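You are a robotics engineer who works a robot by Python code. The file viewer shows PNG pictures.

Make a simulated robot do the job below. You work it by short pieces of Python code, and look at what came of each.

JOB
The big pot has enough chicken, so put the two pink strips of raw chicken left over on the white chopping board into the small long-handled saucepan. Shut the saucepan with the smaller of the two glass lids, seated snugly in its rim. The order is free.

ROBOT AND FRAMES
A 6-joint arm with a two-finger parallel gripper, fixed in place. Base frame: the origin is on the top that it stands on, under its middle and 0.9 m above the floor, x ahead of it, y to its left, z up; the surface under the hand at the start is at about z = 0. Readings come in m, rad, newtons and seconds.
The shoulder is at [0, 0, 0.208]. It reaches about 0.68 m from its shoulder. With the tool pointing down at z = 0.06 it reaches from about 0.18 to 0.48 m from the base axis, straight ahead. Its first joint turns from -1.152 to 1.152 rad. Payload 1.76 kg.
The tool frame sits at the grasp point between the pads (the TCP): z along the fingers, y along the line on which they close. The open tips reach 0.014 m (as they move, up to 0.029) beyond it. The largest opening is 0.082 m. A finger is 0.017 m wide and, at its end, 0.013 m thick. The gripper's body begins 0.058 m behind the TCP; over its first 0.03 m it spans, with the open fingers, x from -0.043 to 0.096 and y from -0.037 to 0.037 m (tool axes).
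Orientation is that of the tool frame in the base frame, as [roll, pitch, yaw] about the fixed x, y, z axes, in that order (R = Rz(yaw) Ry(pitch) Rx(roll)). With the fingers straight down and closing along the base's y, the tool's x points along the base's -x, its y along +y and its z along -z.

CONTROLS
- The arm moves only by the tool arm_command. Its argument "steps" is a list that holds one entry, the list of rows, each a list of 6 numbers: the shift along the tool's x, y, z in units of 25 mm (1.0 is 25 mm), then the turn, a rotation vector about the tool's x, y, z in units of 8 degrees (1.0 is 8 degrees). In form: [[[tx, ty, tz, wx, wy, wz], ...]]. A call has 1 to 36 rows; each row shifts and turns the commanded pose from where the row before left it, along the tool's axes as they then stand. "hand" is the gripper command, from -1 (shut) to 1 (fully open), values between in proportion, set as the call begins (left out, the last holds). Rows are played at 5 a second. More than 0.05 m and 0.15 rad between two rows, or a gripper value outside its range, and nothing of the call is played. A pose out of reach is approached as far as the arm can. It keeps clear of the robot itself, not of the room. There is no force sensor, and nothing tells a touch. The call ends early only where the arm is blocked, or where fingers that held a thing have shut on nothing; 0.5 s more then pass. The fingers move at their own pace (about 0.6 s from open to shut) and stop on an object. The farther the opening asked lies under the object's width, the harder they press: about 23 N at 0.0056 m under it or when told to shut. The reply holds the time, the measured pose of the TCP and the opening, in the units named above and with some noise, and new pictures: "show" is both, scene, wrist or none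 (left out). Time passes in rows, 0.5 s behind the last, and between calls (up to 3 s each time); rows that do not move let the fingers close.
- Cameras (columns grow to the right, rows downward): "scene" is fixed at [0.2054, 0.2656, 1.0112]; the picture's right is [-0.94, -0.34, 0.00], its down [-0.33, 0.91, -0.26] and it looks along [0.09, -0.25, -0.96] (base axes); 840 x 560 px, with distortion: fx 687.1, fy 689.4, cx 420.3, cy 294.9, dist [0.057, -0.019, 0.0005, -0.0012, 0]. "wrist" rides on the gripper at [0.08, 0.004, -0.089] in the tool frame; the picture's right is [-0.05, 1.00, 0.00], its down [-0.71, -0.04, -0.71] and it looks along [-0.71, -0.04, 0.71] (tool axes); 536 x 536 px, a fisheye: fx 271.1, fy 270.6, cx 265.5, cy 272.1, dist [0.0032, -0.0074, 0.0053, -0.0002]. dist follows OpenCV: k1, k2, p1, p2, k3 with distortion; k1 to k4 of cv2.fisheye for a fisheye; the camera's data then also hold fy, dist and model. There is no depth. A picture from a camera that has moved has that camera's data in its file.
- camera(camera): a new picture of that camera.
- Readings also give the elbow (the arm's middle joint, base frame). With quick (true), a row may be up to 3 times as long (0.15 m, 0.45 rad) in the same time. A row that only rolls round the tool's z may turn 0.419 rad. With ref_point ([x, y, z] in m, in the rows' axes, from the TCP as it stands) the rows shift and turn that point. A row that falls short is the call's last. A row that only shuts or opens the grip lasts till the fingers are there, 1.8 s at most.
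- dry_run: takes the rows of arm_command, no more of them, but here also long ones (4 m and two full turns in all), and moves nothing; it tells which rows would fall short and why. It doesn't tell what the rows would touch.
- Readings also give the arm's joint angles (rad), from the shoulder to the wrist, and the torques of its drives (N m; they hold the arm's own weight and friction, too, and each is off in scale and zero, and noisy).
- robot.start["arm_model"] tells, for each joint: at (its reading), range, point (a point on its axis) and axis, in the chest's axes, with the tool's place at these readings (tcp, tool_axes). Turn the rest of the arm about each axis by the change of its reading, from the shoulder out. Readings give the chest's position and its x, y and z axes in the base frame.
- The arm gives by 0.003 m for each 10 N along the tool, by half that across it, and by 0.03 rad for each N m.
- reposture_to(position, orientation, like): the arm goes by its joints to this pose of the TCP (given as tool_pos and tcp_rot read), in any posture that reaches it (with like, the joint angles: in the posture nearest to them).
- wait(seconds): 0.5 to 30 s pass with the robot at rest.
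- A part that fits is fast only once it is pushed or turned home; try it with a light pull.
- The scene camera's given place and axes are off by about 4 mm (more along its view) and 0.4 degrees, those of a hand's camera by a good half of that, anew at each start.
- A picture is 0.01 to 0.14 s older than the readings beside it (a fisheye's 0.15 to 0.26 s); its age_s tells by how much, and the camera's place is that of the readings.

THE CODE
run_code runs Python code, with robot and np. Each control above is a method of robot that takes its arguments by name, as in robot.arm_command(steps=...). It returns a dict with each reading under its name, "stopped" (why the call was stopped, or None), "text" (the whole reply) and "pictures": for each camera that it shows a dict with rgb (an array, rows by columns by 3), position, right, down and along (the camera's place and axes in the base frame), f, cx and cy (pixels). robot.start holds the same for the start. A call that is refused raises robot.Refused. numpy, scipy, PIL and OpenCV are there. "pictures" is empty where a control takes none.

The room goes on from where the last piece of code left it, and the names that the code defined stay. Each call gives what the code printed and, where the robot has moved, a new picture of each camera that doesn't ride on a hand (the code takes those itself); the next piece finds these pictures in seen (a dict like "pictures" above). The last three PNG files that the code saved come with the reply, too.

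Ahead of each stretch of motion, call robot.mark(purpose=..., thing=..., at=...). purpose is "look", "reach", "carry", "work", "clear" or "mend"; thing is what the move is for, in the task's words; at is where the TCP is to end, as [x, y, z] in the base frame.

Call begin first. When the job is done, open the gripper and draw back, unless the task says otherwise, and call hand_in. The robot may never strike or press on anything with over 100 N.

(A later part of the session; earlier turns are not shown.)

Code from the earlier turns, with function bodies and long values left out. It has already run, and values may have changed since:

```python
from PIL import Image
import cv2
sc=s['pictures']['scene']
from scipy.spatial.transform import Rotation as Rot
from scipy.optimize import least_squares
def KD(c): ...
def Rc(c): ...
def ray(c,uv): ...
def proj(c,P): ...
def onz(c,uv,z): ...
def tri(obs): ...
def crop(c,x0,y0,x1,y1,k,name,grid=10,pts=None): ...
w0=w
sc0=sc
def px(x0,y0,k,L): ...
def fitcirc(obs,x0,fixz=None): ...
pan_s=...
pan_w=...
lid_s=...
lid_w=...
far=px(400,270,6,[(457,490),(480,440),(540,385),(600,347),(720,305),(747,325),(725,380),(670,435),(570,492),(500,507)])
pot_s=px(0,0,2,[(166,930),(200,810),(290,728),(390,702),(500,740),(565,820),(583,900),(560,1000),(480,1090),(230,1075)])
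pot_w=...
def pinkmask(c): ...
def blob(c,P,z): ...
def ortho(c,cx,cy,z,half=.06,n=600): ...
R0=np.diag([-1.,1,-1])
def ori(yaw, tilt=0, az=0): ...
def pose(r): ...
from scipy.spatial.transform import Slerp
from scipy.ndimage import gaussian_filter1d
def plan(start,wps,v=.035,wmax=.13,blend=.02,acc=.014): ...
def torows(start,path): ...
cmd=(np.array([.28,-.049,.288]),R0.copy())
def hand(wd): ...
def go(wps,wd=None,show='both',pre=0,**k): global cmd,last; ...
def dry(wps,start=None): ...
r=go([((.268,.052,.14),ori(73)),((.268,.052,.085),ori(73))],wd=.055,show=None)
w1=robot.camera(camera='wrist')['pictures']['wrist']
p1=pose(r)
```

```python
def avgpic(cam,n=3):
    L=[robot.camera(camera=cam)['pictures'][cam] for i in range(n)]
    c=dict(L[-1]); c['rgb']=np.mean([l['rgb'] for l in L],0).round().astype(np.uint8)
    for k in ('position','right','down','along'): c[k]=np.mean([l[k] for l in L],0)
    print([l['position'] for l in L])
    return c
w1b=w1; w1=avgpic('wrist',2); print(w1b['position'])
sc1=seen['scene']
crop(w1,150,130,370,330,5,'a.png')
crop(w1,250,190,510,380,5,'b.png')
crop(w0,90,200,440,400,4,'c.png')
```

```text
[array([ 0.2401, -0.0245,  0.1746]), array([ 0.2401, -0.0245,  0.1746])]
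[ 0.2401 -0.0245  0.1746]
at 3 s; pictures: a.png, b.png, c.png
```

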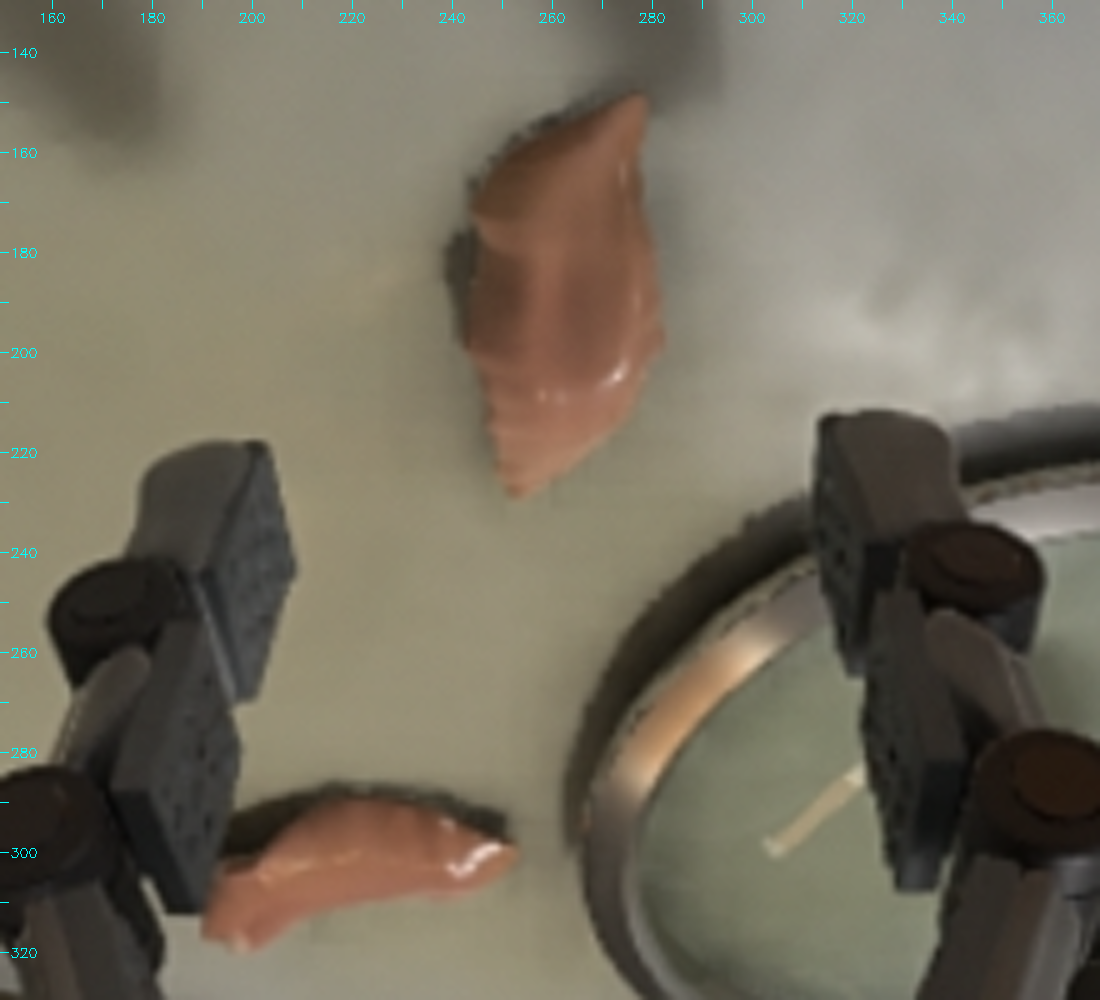

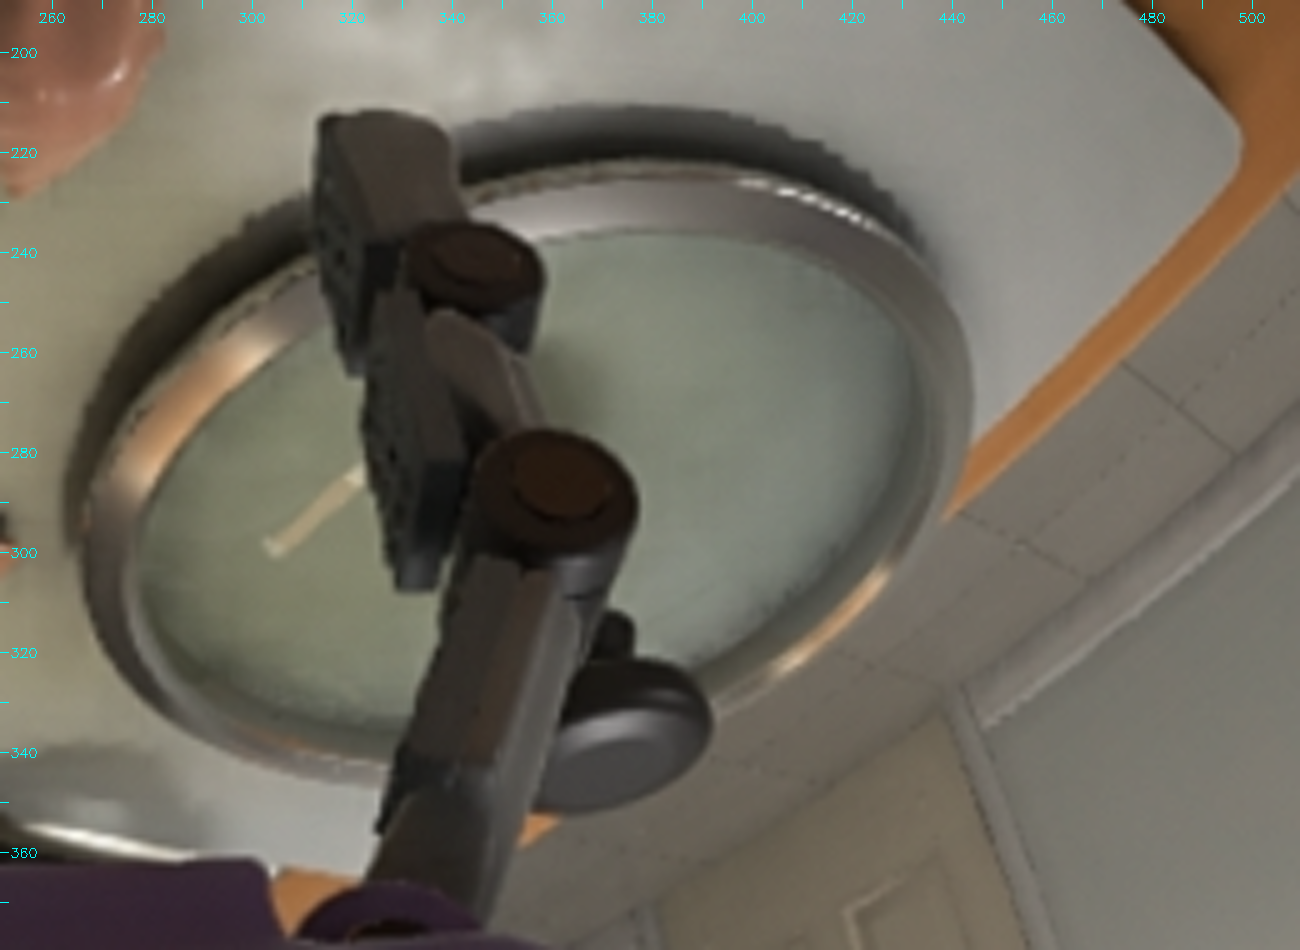

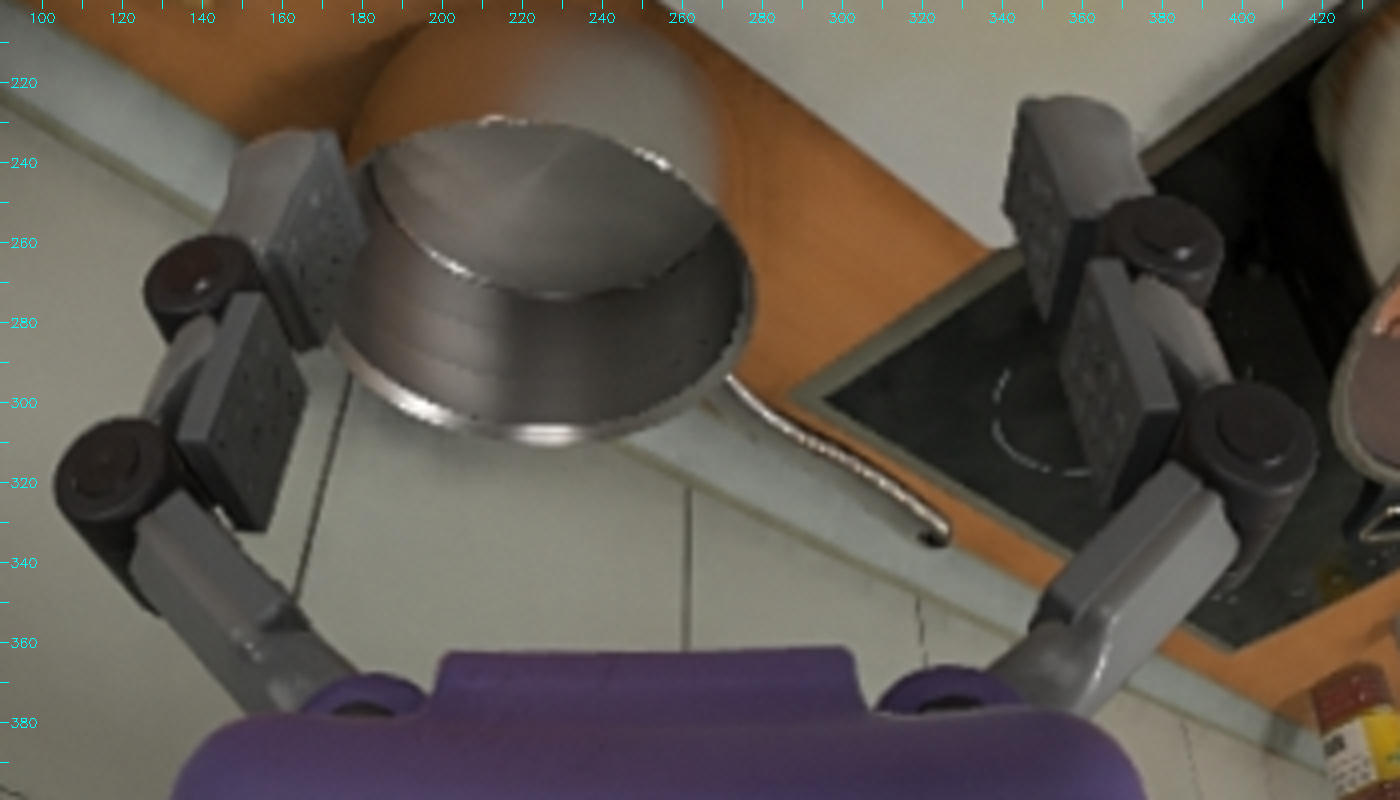

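```python
views={'s':(sc0,None),'w0':(w0,pose(robot.start)),'w1':(w1,p1)}
PT={'A1':{'s':(447.7,317),'w0':(323.2,95.5),'w1':(278.3,148.3)},
'A2':{'s':(412,341.5),'w0':(360.2,123.7),'w1':(252.3,229.2)},
'B1':{'s':(326.8,369),'w0':(399.7,189.7),'w1':(190.3,316.5)},
'B2':{'s':(376.2,380.5),'w0':(403,147),'w1':(253.2,300)},
'knob':{'s':(431,422.3),'w0':(454.3,97),'w1':(370.5,344.3)},
'bc1':{'s':(426,203.3),'w0':(210,165.5)},
'bc2':{'s':(250,281),'w1':(54.5,295)},
'bc3':{'s':(359,528),'w0':(500.5,137.5)},
'bc4':{'s':(543.8,433),'w1':(497.8,220.5)},
'cap':{'w0':(441.5,427),'w1':(66,471.3)},
}
lid_w1=px(250,190,5,[(81,560),(95,470),(150,385),(230,310),(300,258),(500,180),(600,162),(700,160),(800,182),(900,238),(958,320),(975,400),(950,505),(890,600),(800,678),(370,782),(280,768),(180,728),(110,655)])
CI={'pan':{'s':pan_s,'w0':pan_w},'lid':{'s':lid_s,'w0':lid_w,'w1':lid_w1}}
CI0={'pan':[.488,-.129,.092,.088],'lid':[.219,.185,.019,.09]}
PADS=[('w0',.0817,[(173,232.5),(181.5,258),(344.5,225),(340.3,250.5)]),('w0',.0817,[(156.5,262.5),(170.5,285),(357,254),(349.5,278.5)]),
('w1',.0547,[(203,218),(209,243.5),(313.5,213),(311.7,238.5)]),('w1',.0547,[(191,243.5),(201,269),(322.5,238),(319,264)])]
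def adj(c,dp,dr):
    c=dict(c); M=Rot.from_rotvec(dr).as_matrix(); c['position']=c['position']+dp
    for k in ('right','down','along'): c[k]=M@c[k]
    return c
def BA():
    wn=[k for k in views if k!='s']; pn=list(PT); cn=list(CI)
    x0=np.r_[np.zeros(12+6*len(wn)),np.concatenate([tri([(views[v][0],uv) for v,uv in PT[k].items()])[0] for k in pn]),np.concatenate([CI0[k] for k in cn]),np.tile([.0085,.01],len(PADS))]
    def cams(x):
        C={'s':adj(sc0,x[:3],x[3:6])}
        for i,k in enumerate(wn):
            R=views[k][1][1]; e=x[12+6*i:18+6*i]; C[k]=adj(views[k][0],R@x[6:9]+e[:3],R@x[9:12]+e[3:])
        return C
    def res(x):
        C=cams(x); o=[x[:3]/.004,x[3:6]/.005,x[6:9]/.002,x[9:12]/.003]; j=12
        for k in wn: o+=[x[j:j+3]/.0005,x[j+3:j+6]/.002]; j+=6
        for k in pn:
            for v,uv in PT[k].items(): o.append((proj(C[v],x[j:j+3])-uv)/.6)
            j+=3
        for k in cn:
            p=x[j:j+4]; j+=4
            for v,uv in CI[k].items():
                W=onz(C[v],uv,p[2]); a=np.arctan2(W[:,1]-p[1],W[:,0]-p[0])
                f=lambda a:proj(C[v],np.c_[p[0]+p[3]*np.cos(a),p[1]+p[3]*np.sin(a),np.full(len(a),p[2])])
                q=f(a); t=f(a+.01)-q; t/=np.linalg.norm(t,axis=1)[:,None]
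                o.append(((uv-q)[:,0]*t[:,1]-(uv-q)[:,1]*t[:,0])/.9)
        for v,wd,L in PADS:
            hx,z=x[j:j+2]; j+=2; p,R=views[v][1]
            c=adj(views[v][0],R@x[6:9],R@x[9:12])
            Q=np.array([(hx,-wd/2,z),(-hx,-wd/2,z),(hx,wd/2,z),(-hx,wd/2,z)])@R.T+p
            o.append((proj(c,Q)-L).ravel()/1.2)
        return np.concatenate(o)
    s=least_squares(res,x0,loss='soft_l1',f_scale=1.5,x_scale=.001); x=s.x
    sd=np.sqrt(np.diag(np.linalg.inv(s.jac.T@s.jac)))
    print('rms',np.std(s.fun),'scene',x[:6],'wrist',x[6:12]); j=12+6*len(wn); out={}
    for k in pn: print(k,x[j:j+3],sd[j:j+3]); out[k]=x[j:j+3]; j+=3
    for k in cn: print(k,x[j:j+4],sd[j:j+4]); out[k]=x[j:j+4]; j+=4
    print('pads',x[j:])
    return x,cams(x),out
X,C,O=BA()
Image.fromarray(np.vstack([np.hstack([ortho(C[v],*P,n=480) for v in ('s','w0','w1')]) for P in ((.269,.051,.014),(.355,.143,.014))])).save('a.png')
```

```text
rms 0.6803577118039456 scene [ 0.0013  0.0008 -0.0031  0.0026 -0.0004 -0.0001] wrist [-0.0013  0.0028 -0.0007 -0.0017  0.0013 -0.0005]
A1 [0.2493 0.0315 0.0133] [0.0007 0.001  0.0034]
A2 [0.2869 0.0841 0.0129] [0.0008 0.0011 0.003 ]
B1 [0.3897 0.1643 0.0132] [0.0013 0.0014 0.0029]
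B2 [0.3151 0.1558 0.0167] [0.001  0.0014 0.0029]
knob [0.2205 0.1891 0.0682] [0.0008 0.0014 0.0026]
bc1 [ 0.3401 -0.1247  0.022 ] [0.0019 0.0019 0.006 ]
bc2 [0.548  0.0799 0.0112] [0.0021 0.0013 0.003 ]
bc3 [0.2669 0.3511 0.0113] [0.0013 0.0022 0.0035]
bc4 [0.0655 0.1437 0.0091] [0.0014 0.0014 0.0028]
cap [1.1983 0.5836 0.2566] [0.0231 0.0152 0.0038]
pan [ 0.4883 -0.124   0.0933  0.0883] [0.0021 0.0013 0.0034 0.0007]
lid [0.22   0.1889 0.02   0.0896] [0.0008 0.0013 0.0027 0.0005]
pads [ 0.0079  0.012   0.0074 -0.0083  0.0081  0.0227  0.0079  0.0024]
at 3 s; pictures: a.png
```

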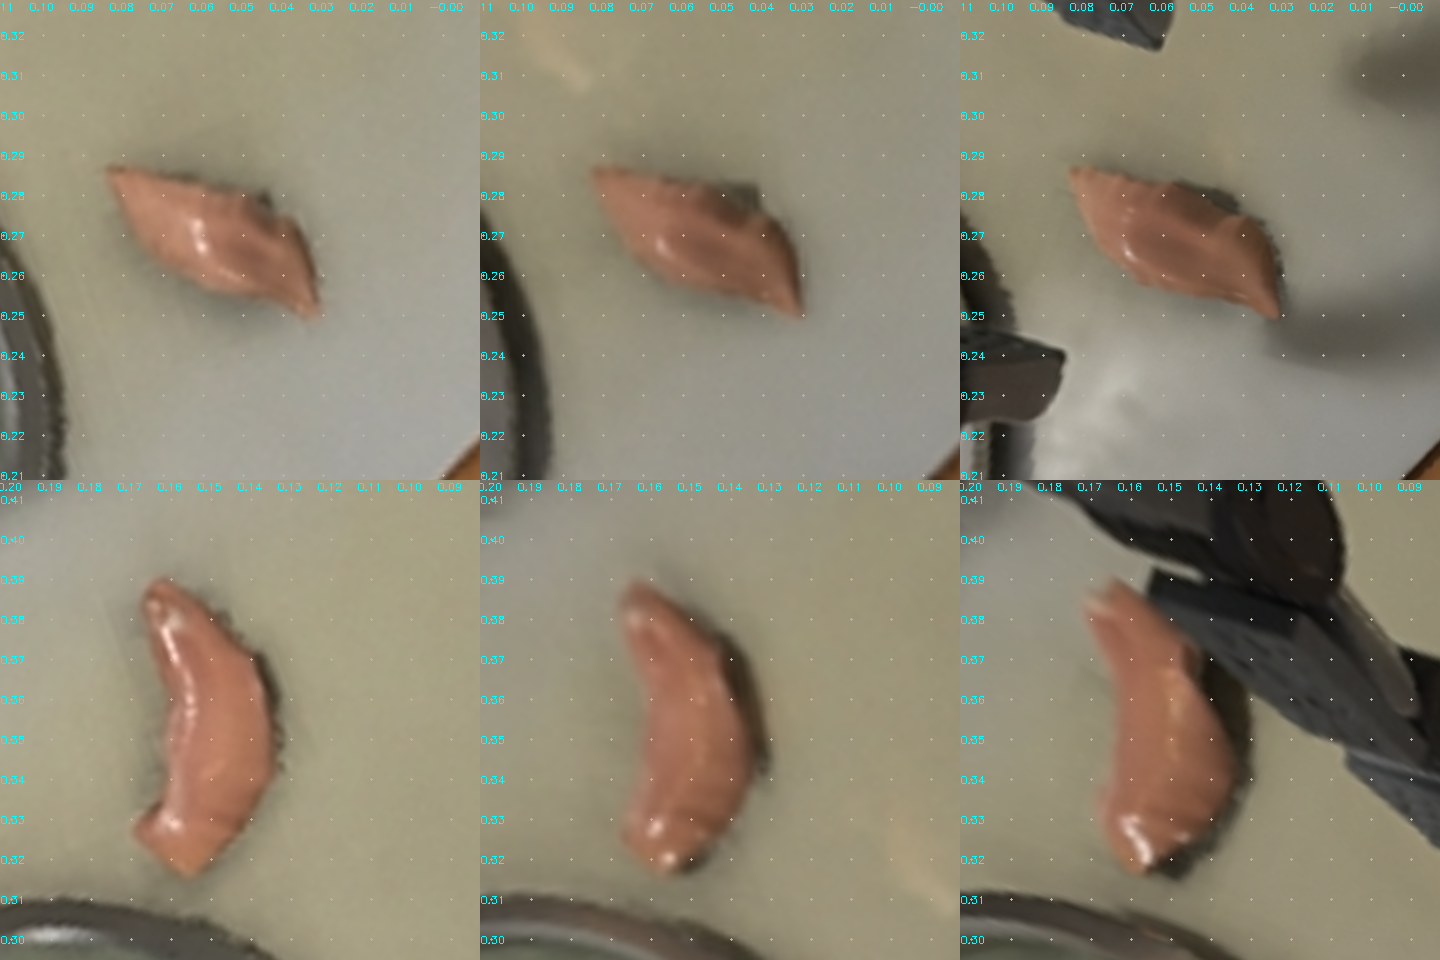

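```python
def wc(r,c=None):
    c=c or r['pictures']['wrist']; R=pose(r)[1]; return adj(c,R@X[6:9],R@X[9:12])
def grip(wd,n=1,show='wrist'):
    global last
    kw=dict(steps=[[[0.]*6]*n],hand=hand(wd))
    if show: kw['show']=show
    last=robot.arm_command(**kw); print(last['text']); return last
robot.mark(purpose='reach',thing='first pink strip of raw chicken',at=[.269,.056,.038])
r=go([((.2687,.056,.038),ori(75))],show='wrist')
w2=r['pictures']['wrist'];p2=pose(r)
r=grip(.019)
w3=robot.camera(camera='wrist')['pictures']['wrist']
crop(w2,150,150,370,350,4,'a.png')
crop(w3,150,150,370,350,4,'b.png')
```

```text
4 rows; t: 4.7
tool_pos: [0.2674, 0.0572, 0.0394]
tcp_rot: [-3.141, -0.001, -1.829]
grip_width: 0.0547
joint angles: [-0.208, 0.353, 0.0, 2.135, -0.002, 0.653, -1.103]
joint torques: [-0.58, -4.68, 0.15, -4.97, 0.14, 0.16, -0.04]
elbow: [0.1024, 0.0204, 0.4142]
joints allow a turn about the tool's z of: [4.014, -1.745]
chest position: [0.0001, -0.0008, 0.2072]
chest axes: [[1.0, 0.0, 0.0], [0.0, 1.0, 0.0], [0.0, 0.0, 1.0]]
err [-0.0013  0.0012  0.0014] [-0.0011 -0.0003  0.0036]
t: 5.6
tool_pos: [0.2675, 0.0573, 0.0398]
tcp_rot: [-3.141, -0.001, -1.829]
grip_width: 0.0189
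joint angles: [-0.208, 0.351, 0.0, 2.135, -0.002, 0.654, -1.105]
joint torques: [-0.28, -4.19, 0.1, -4.3, 0.11, 0.04, 0.01]
elbow: [0.1019, 0.02, 0.4148]
joints allow a turn about the tool's z of: [4.014, -1.745]
chest position: [0.0001, -0.0008, 0.2072]
chest axes: [[1.0, 0.0, 0.0], [0.0, 1.0, 0.0], [0.0, 0.0, 1.0]]
at 6 s; pictures: scene, a.png, b.png
```

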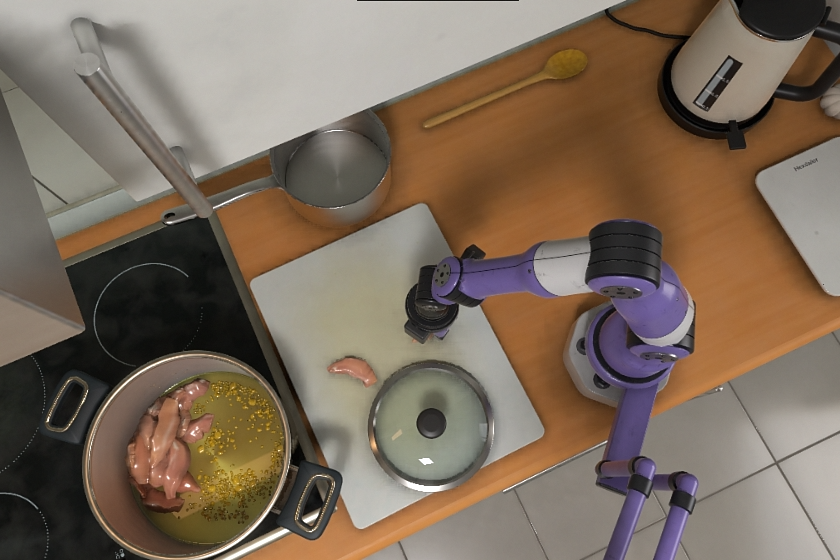

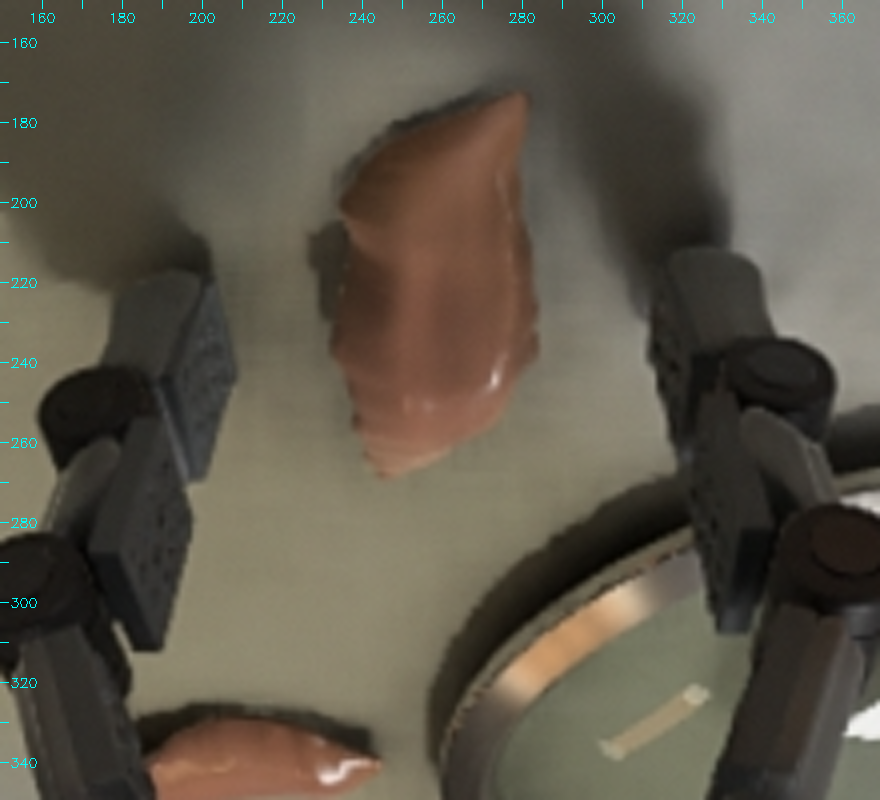

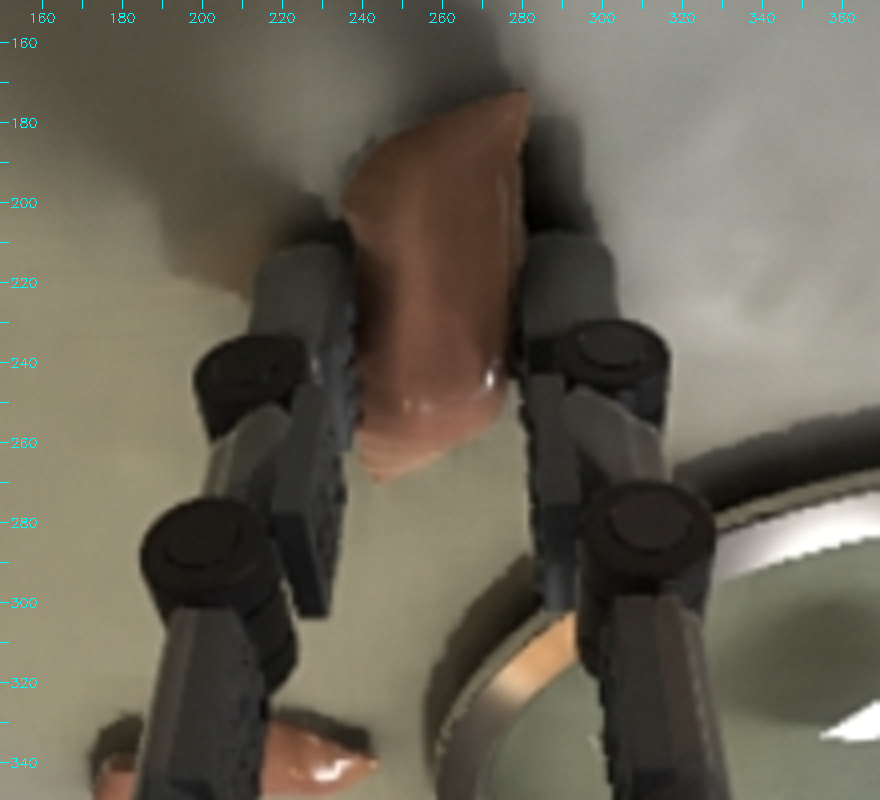

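```python
r=grip(.013)
w3=robot.camera(camera='wrist')['pictures']['wrist']
crop(w3,150,150,370,350,4,'b.png')
```

```text
t: 6.4
tool_pos: [0.2674, 0.0573, 0.0398]
tcp_rot: [-3.141, -0.001, -1.829]
grip_width: 0.0117
joint angles: [-0.208, 0.351, 0.0, 2.135, 0.0, 0.654, -1.105]
joint torques: [-0.26, -4.35, 0.08, -4.7, 0.09, 0.07, 0.01]
elbow: [0.1019, 0.02, 0.4148]
joints allow a turn about the tool's z of: [4.014, -1.745]
chest position: [0.0001, -0.0008, 0.2072]
chest axes: [[1.0, 0.0, 0.0], [0.0, 1.0, 0.0], [0.0, 0.0, 1.0]]
at 6 s; pictures: scene, b.png
```

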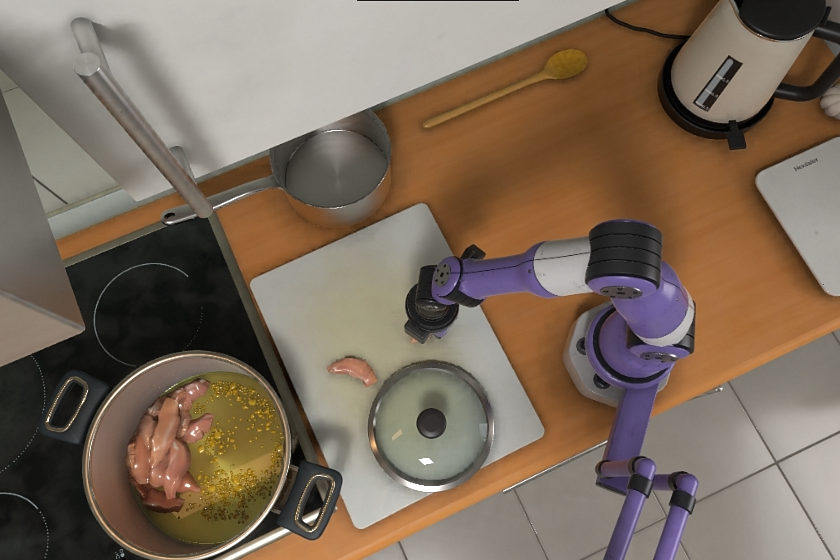

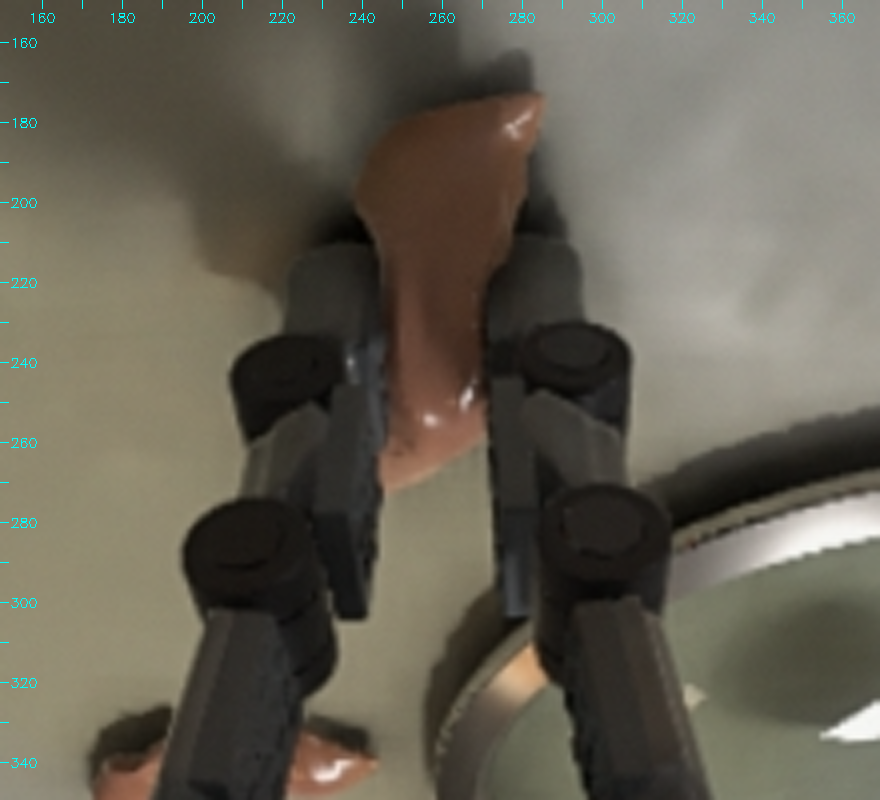

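```python
robot.mark(purpose='carry',thing='first pink strip of raw chicken, into the small saucepan',at=[.485,-.135,.048])
r=go([((.278,.048,.085),ori(75))],show='wrist')
w4=r['pictures']['wrist']
crop(w4,150,120,370,350,4,'b.png')
```

```text
4 rows; t: 7.6
tool_pos: [0.2778, 0.0482, 0.0858]
tcp_rot: [-3.141, 0.001, -1.829]
grip_width: 0.0117
joint angles: [-0.171, 0.237, 0.0, 2.054, -0.002, 0.848, -1.141]
joint torques: [-0.65, -3.93, 0.07, -5.82, 0.18, 0.08, 0.06]
elbow: [0.075, 0.0105, 0.4264]
joints allow a turn about the tool's z of: [4.014, -1.745]
chest position: [0.0001, -0.0008, 0.2072]
chest axes: [[1.0, 0.0, 0.0], [0.0, 1.0, 0.0], [0.0, 0.0, 1.0]]
err [-0.0002  0.0002  0.0008] [ 0.0008 -0.0008  0.0036]
at 8 s; pictures: scene, b.png
```

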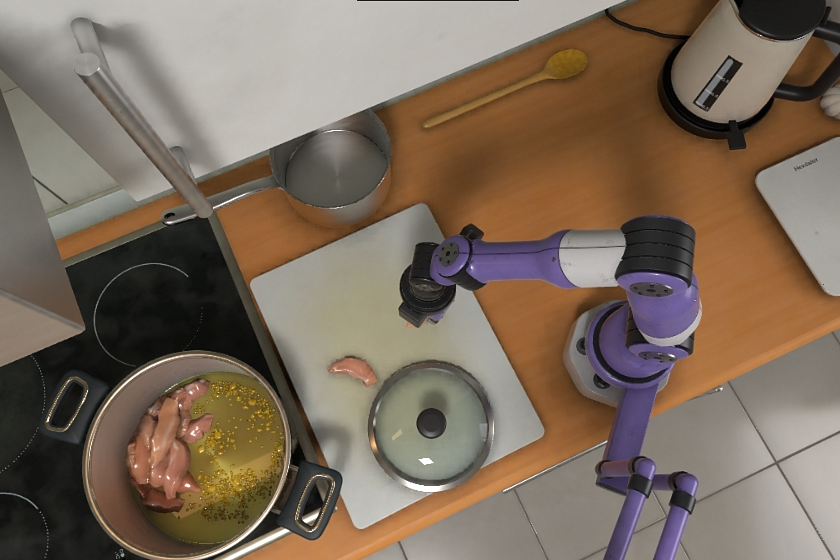

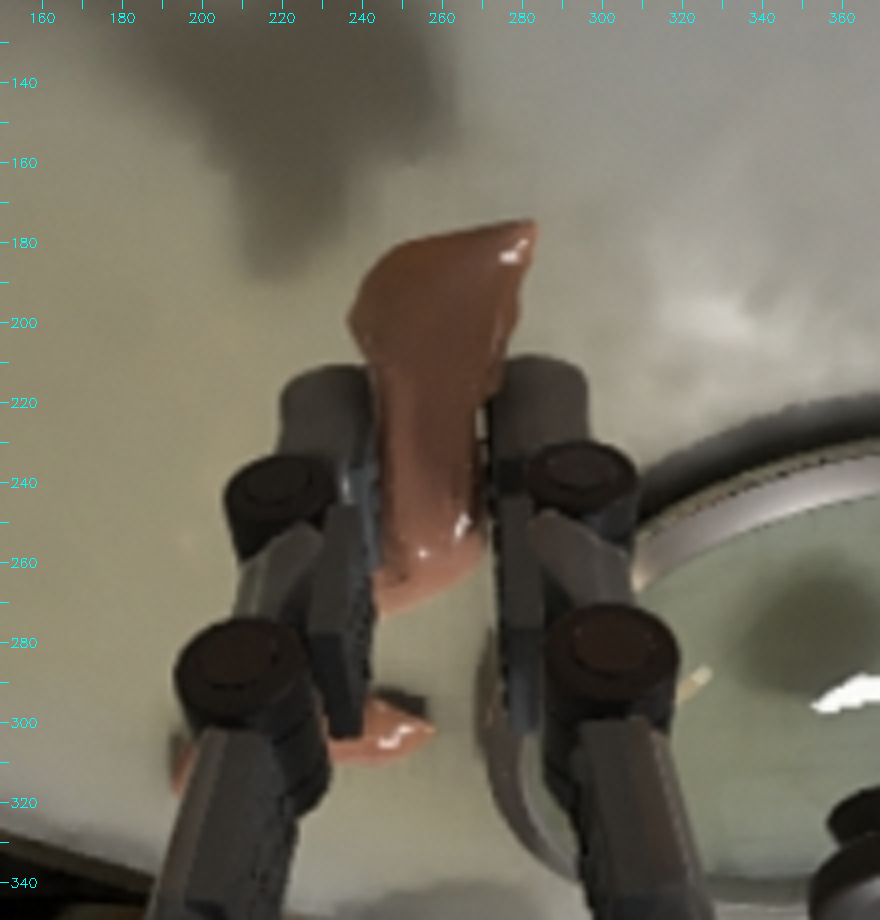

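```python
p4=pose(r)
r=go([((.335,-.005,.155),ori(73,4,-16)),((.478,-.133,.16),ori(70,16,-16)),((.482,-.135,.125),ori(70,15,-16))],show=None,v=.03,acc=.01,blend=.015)
w5=avgpic('wrist',2);p5=pose(r)
a=np.linspace(0,2*np.pi,60)
def circ(p,n=60):
    a=np.linspace(0,2*np.pi,n,endpoint=False); return np.c_[p[0]+p[3]*np.cos(a),p[1]+p[3]*np.sin(a),np.full(n,p[2])]
crop(w5,70,60,450,400,3,'a.png',pts=proj(wc(r,w5),circ(O['pan'])))
```

```text
14 rows; t: 10.6
tool_pos: [0.4815, -0.1345, 0.1254]
tcp_rot: [-2.879, 0.022, -1.921]
grip_width: 0.0117
joint angles: [0.274, 0.925, 0.0, 0.798, -0.003, 1.154, -1.491]
joint torques: [-0.3, -7.95, 0.07, -7.05, 0.04, -0.43, -0.01]
elbow: [0.1912, -0.0538, 0.3277]
joints allow a turn about the tool's z of: [4.363, -1.396]
chest position: [0.0001, -0.0008, 0.2072]
chest axes: [[1.0, 0.0, 0.0], [0.0, 1.0, 0.0], [0.0, 0.0, 1.0]]
err [-0.0005  0.0005  0.0004] [ 0.0032 -0.0027 -0.0035]
[array([ 0.4279, -0.2032,  0.2078]), array([ 0.4279, -0.2032,  0.2078])]
at 11 s; pictures: scene, a.png
```

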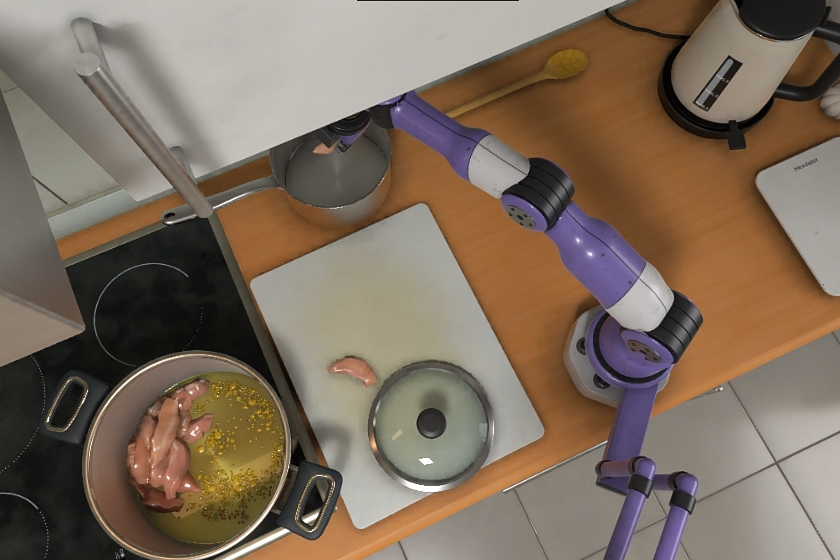

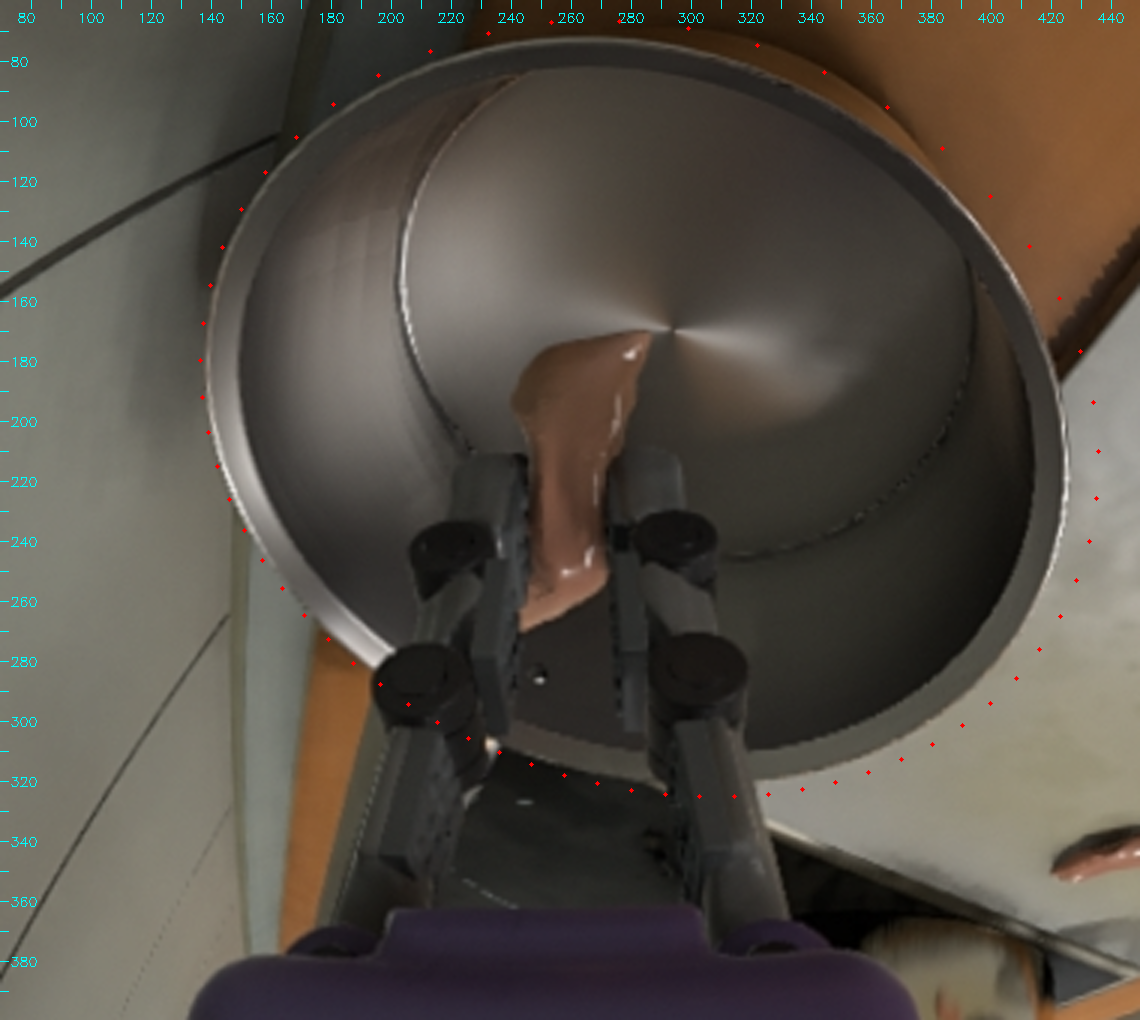

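```python
r=go([((.487,-.139,.047),ori(70,14,-16))],show='wrist',v=.03,acc=.012)
w6=r['pictures']['wrist'];p6=pose(r)
robot.mark(purpose='clear',thing='first pink strip of raw chicken',at=[.478,-.13,.15])
r=grip(.05)
w7=robot.camera(camera='wrist')['pictures']['wrist'];p7=pose(r)
crop(w6,0,0,536,536,2,'a.png',20)
crop(w7,0,0,536,536,2,'b.png',20)
```

```text
6 rows; t: 12.2
tool_pos: [0.4867, -0.1403, 0.049]
tcp_rot: [-2.893, 0.023, -1.92]
grip_width: 0.0117
joint angles: [0.283, 1.082, 0.0, 0.824, -0.009, 0.988, -1.492]
joint torques: [-0.22, -7.58, 0.09, -7.52, 0.09, -0.34, -0.03]
elbow: [0.2086, -0.0605, 0.2936]
joints allow a turn about the tool's z of: [4.363, -1.396]
chest position: [0.0001, -0.0008, 0.2072]
chest axes: [[1.0, 0.0, 0.0], [0.0, 1.0, 0.0], [0.0, 0.0, 1.0]]
err [-0.0003 -0.0013  0.002 ] [ 0.0041 -0.0066 -0.0023]
t: 13.1
tool_pos: [0.4868, -0.1403, 0.049]
tcp_rot: [-2.899, 0.018, -1.919]
grip_width: 0.0501
joint angles: [0.279, 1.091, 0.0, 0.803, 0.002, 1.005, -1.497]
joint torques: [-0.26, -7.85, 0.05, -7.09, 0.07, -0.31, -0.02]
elbow: [0.2086, -0.0578, 0.2929]
joints allow a turn about the tool's z of: [4.363, -1.396]
chest position: [0.0001, -0.0008, 0.2072]
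chest axes: [[1.0, 0.0, 0.0], [0.0, 1.0, 0.0], [0.0, 0.0, 1.0]]
at 13 s; pictures: scene, a.png, b.png
```

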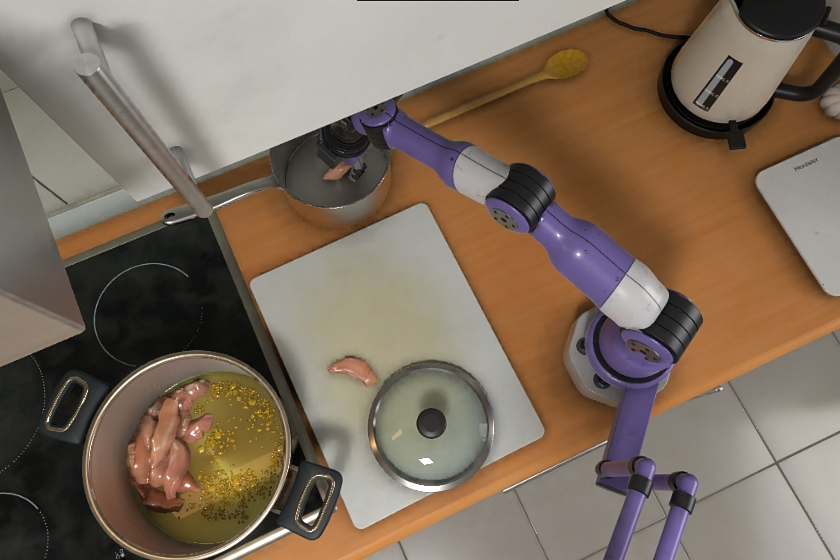

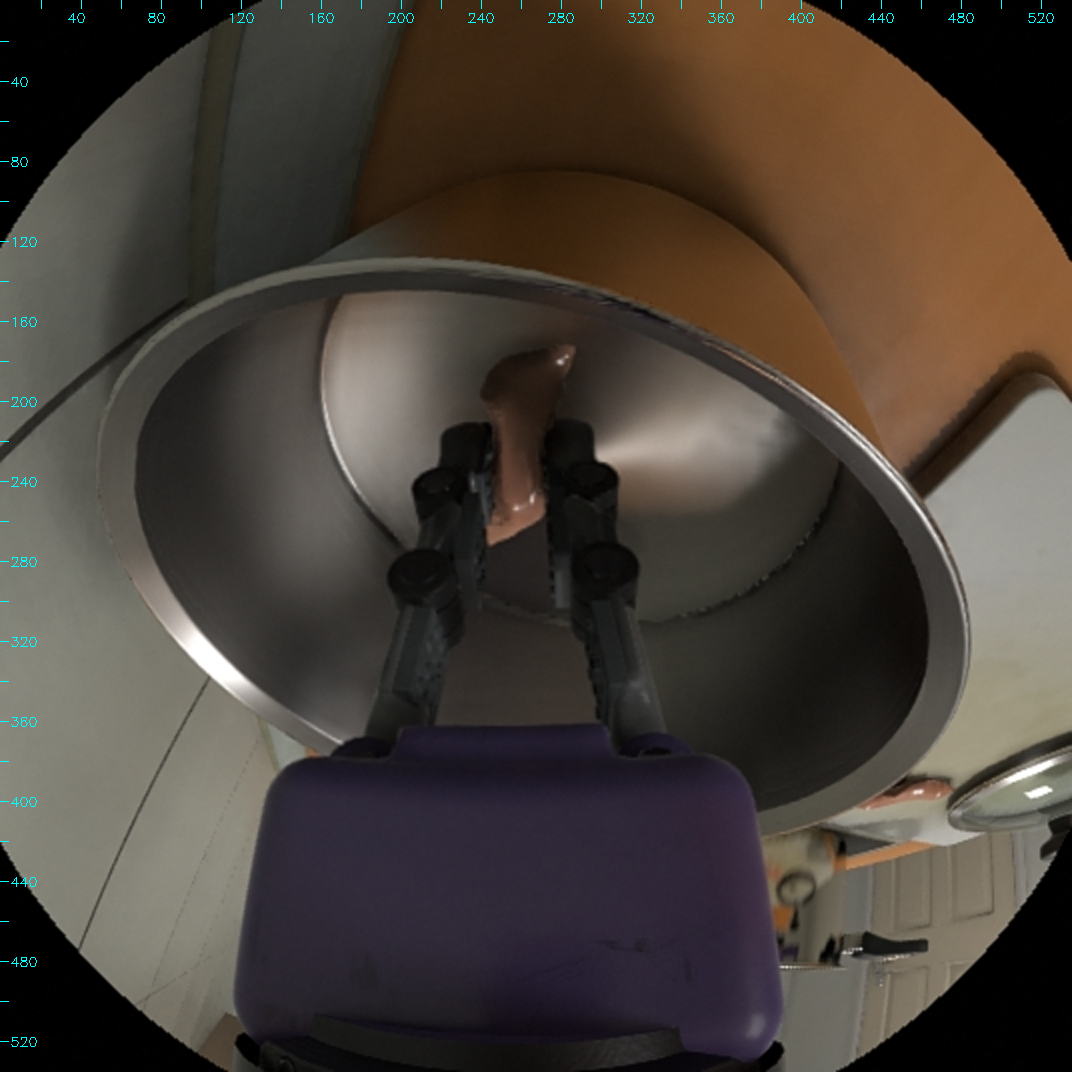

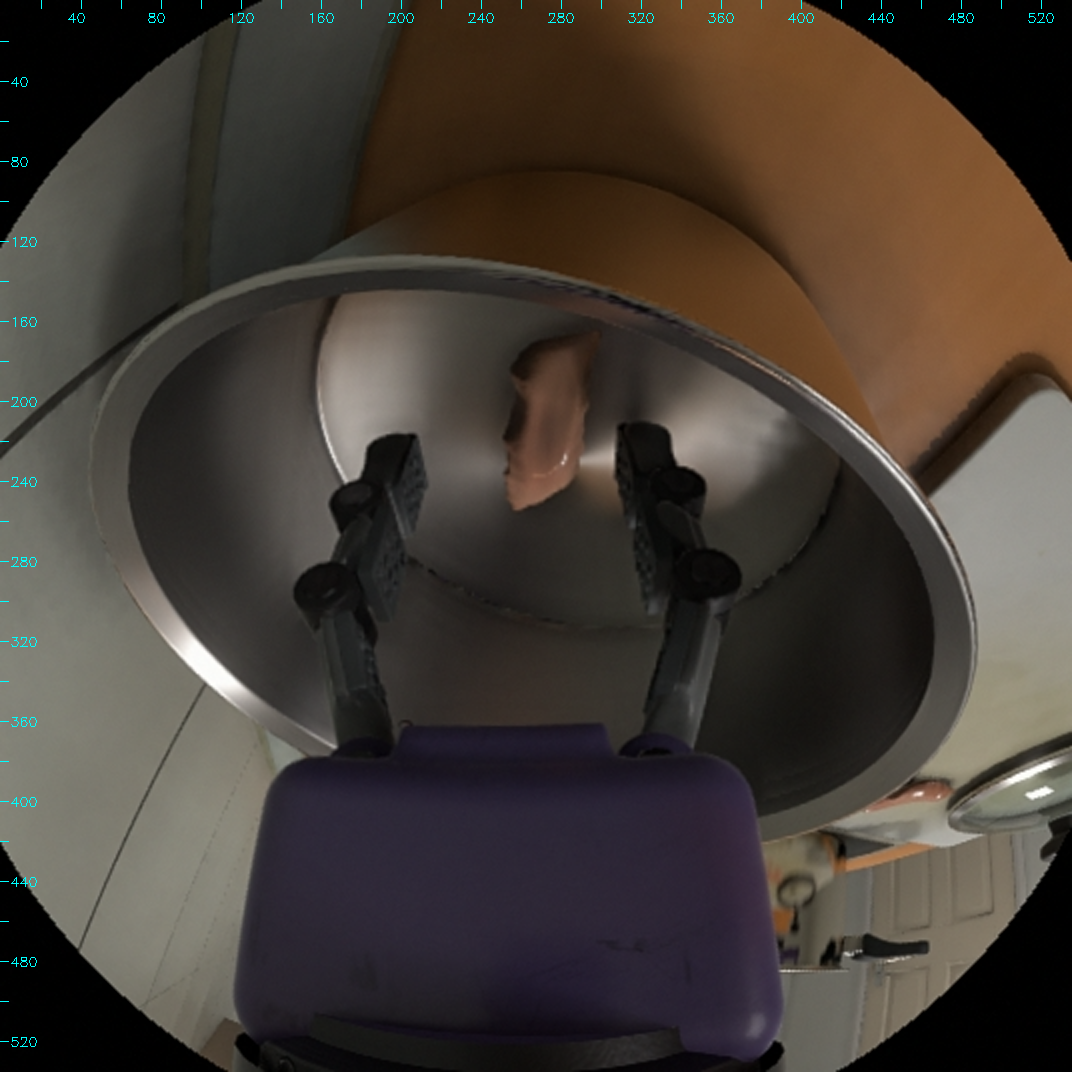

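```python
robot.mark(purpose='reach',thing='second pink strip of raw chicken',at=[.351,.1485,.038])
r=go([((.472,-.128,.155),ori(68,15,-16)),((.41,-.01,.155),ori(35,7,-10)),((.351,.1485,.125),ori(0)),((.351,.1485,.08),ori(0))],show=None,blend=.015)
w8=avgpic('wrist',2);p8=pose(r)
crop(w8,0,0,536,536,2,'a.png',20)
Image.fromarray(np.hstack([ortho(c,.351,.1485,.014) for c in (C['s'],wc(r,w8))])).save('b.png')
```

```text
17 rows; t: 16.9
tool_pos: [0.3512, 0.1479, 0.0801]
tcp_rot: [-3.141, 0.0, 3.138]
grip_width: 0.0501
joint angles: [-0.401, 0.616, 0.0, 1.494, 0.002, 1.031, 0.401]
joint torques: [-0.17, -6.28, 0.1, -5.86, -0.05, 0.01, 0.02]
elbow: [0.1408, 0.0619, 0.381]
joints allow a turn about the tool's z of: [2.618, -3.316]
chest position: [0.0001, -0.0008, 0.2072]
chest axes: [[1.0, 0.0, 0.0], [0.0, 1.0, 0.0], [0.0, 0.0, 1.0]]
err [ 0.0002 -0.0006  0.0001] [-0.0006  0.     -0.0036]
[array([0.2703, 0.1524, 0.1693]), array([0.2703, 0.1524, 0.1693])]
at 17 s; pictures: scene, a.png, b.png
```

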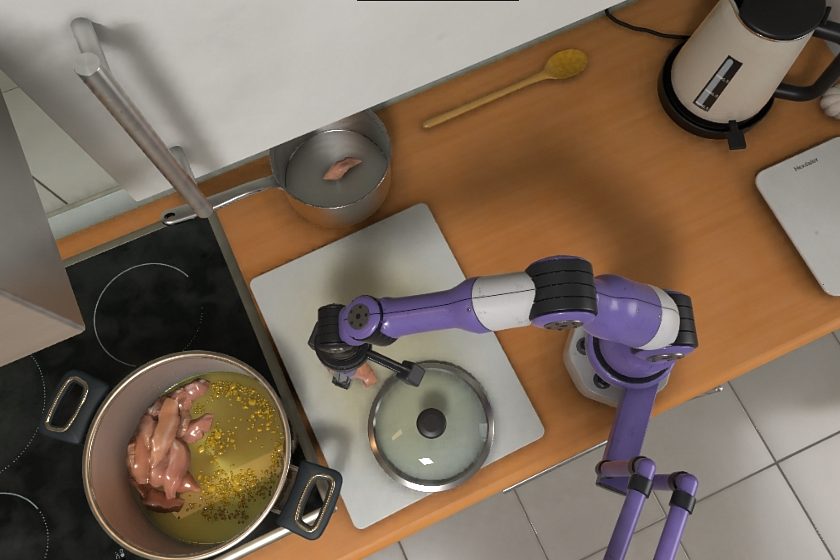

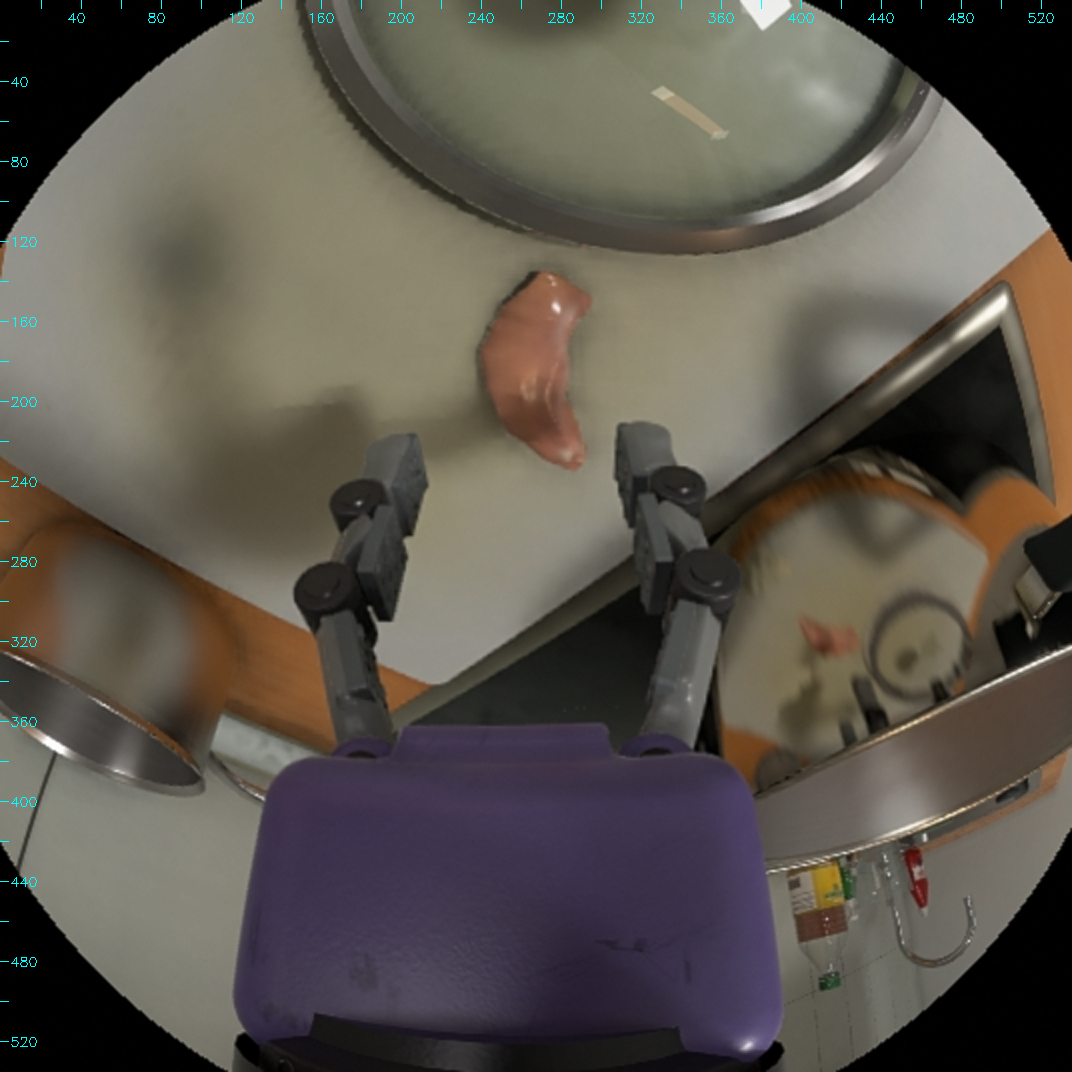

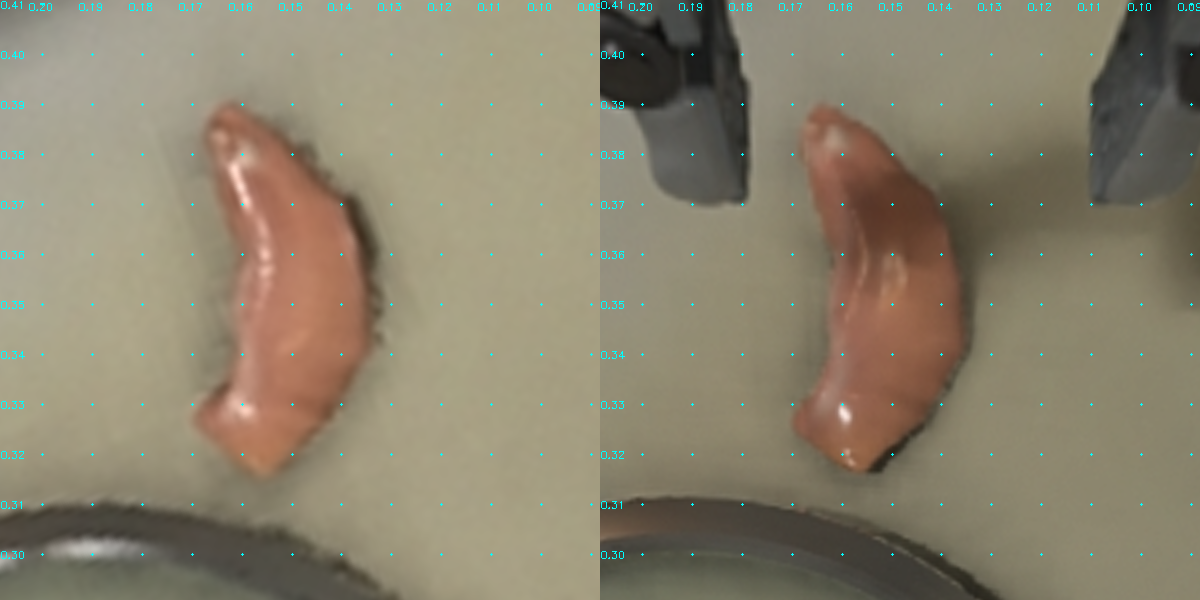

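```python
r=go([((.3515,.149,.0382),ori(0))],show='wrist')
w9=r['pictures']['wrist'];p9=pose(r)
r=grip(.013)
w10=robot.camera(camera='wrist')['pictures']['wrist']
crop(w9,150,130,370,350,4,'a.png')
crop(w10,150,130,370,350,4,'b.png')
```

```text
4 rows; t: 18.0
tool_pos: [0.3505, 0.1489, 0.039]
tcp_rot: [3.14, 0.0, 3.14]
grip_width: 0.0501
joint angles: [-0.403, 0.712, 0.0, 1.52, 0.002, 0.909, 0.403]
joint torques: [-0.27, -6.56, 0.05, -5.37, 0.04, 0.01, -0.02]
elbow: [0.1557, 0.065, 0.365]
joints allow a turn about the tool's z of: [2.618, -3.316]
chest position: [0.0001, -0.0008, 0.2072]
chest axes: [[1.0, 0.0, 0.0], [0.0, 1.0, 0.0], [0.0, 0.0, 1.0]]
err [-0.001  -0.0001  0.0008] [ 0.0016 -0.     -0.0016]
t: 19.7
tool_pos: [0.3505, 0.1489, 0.0393]
tcp_rot: [3.14, 0.002, 3.14]
grip_width: 0.0139
joint angles: [-0.401, 0.71, 0.0, 1.52, 0.002, 0.909, 0.403]
joint torques: [-0.26, -6.18, 0.02, -5.77, 0.07, 0.09, 0.01]
elbow: [0.1557, 0.065, 0.365]
joints allow a turn about the tool's z of: [2.618, -3.316]
chest position: [0.0001, -0.0008, 0.2072]
chest axes: [[1.0, 0.0, 0.0], [0.0, 1.0, 0.0], [0.0, 0.0, 1.0]]
at 20 s; pictures: scene, a.png, b.png
```

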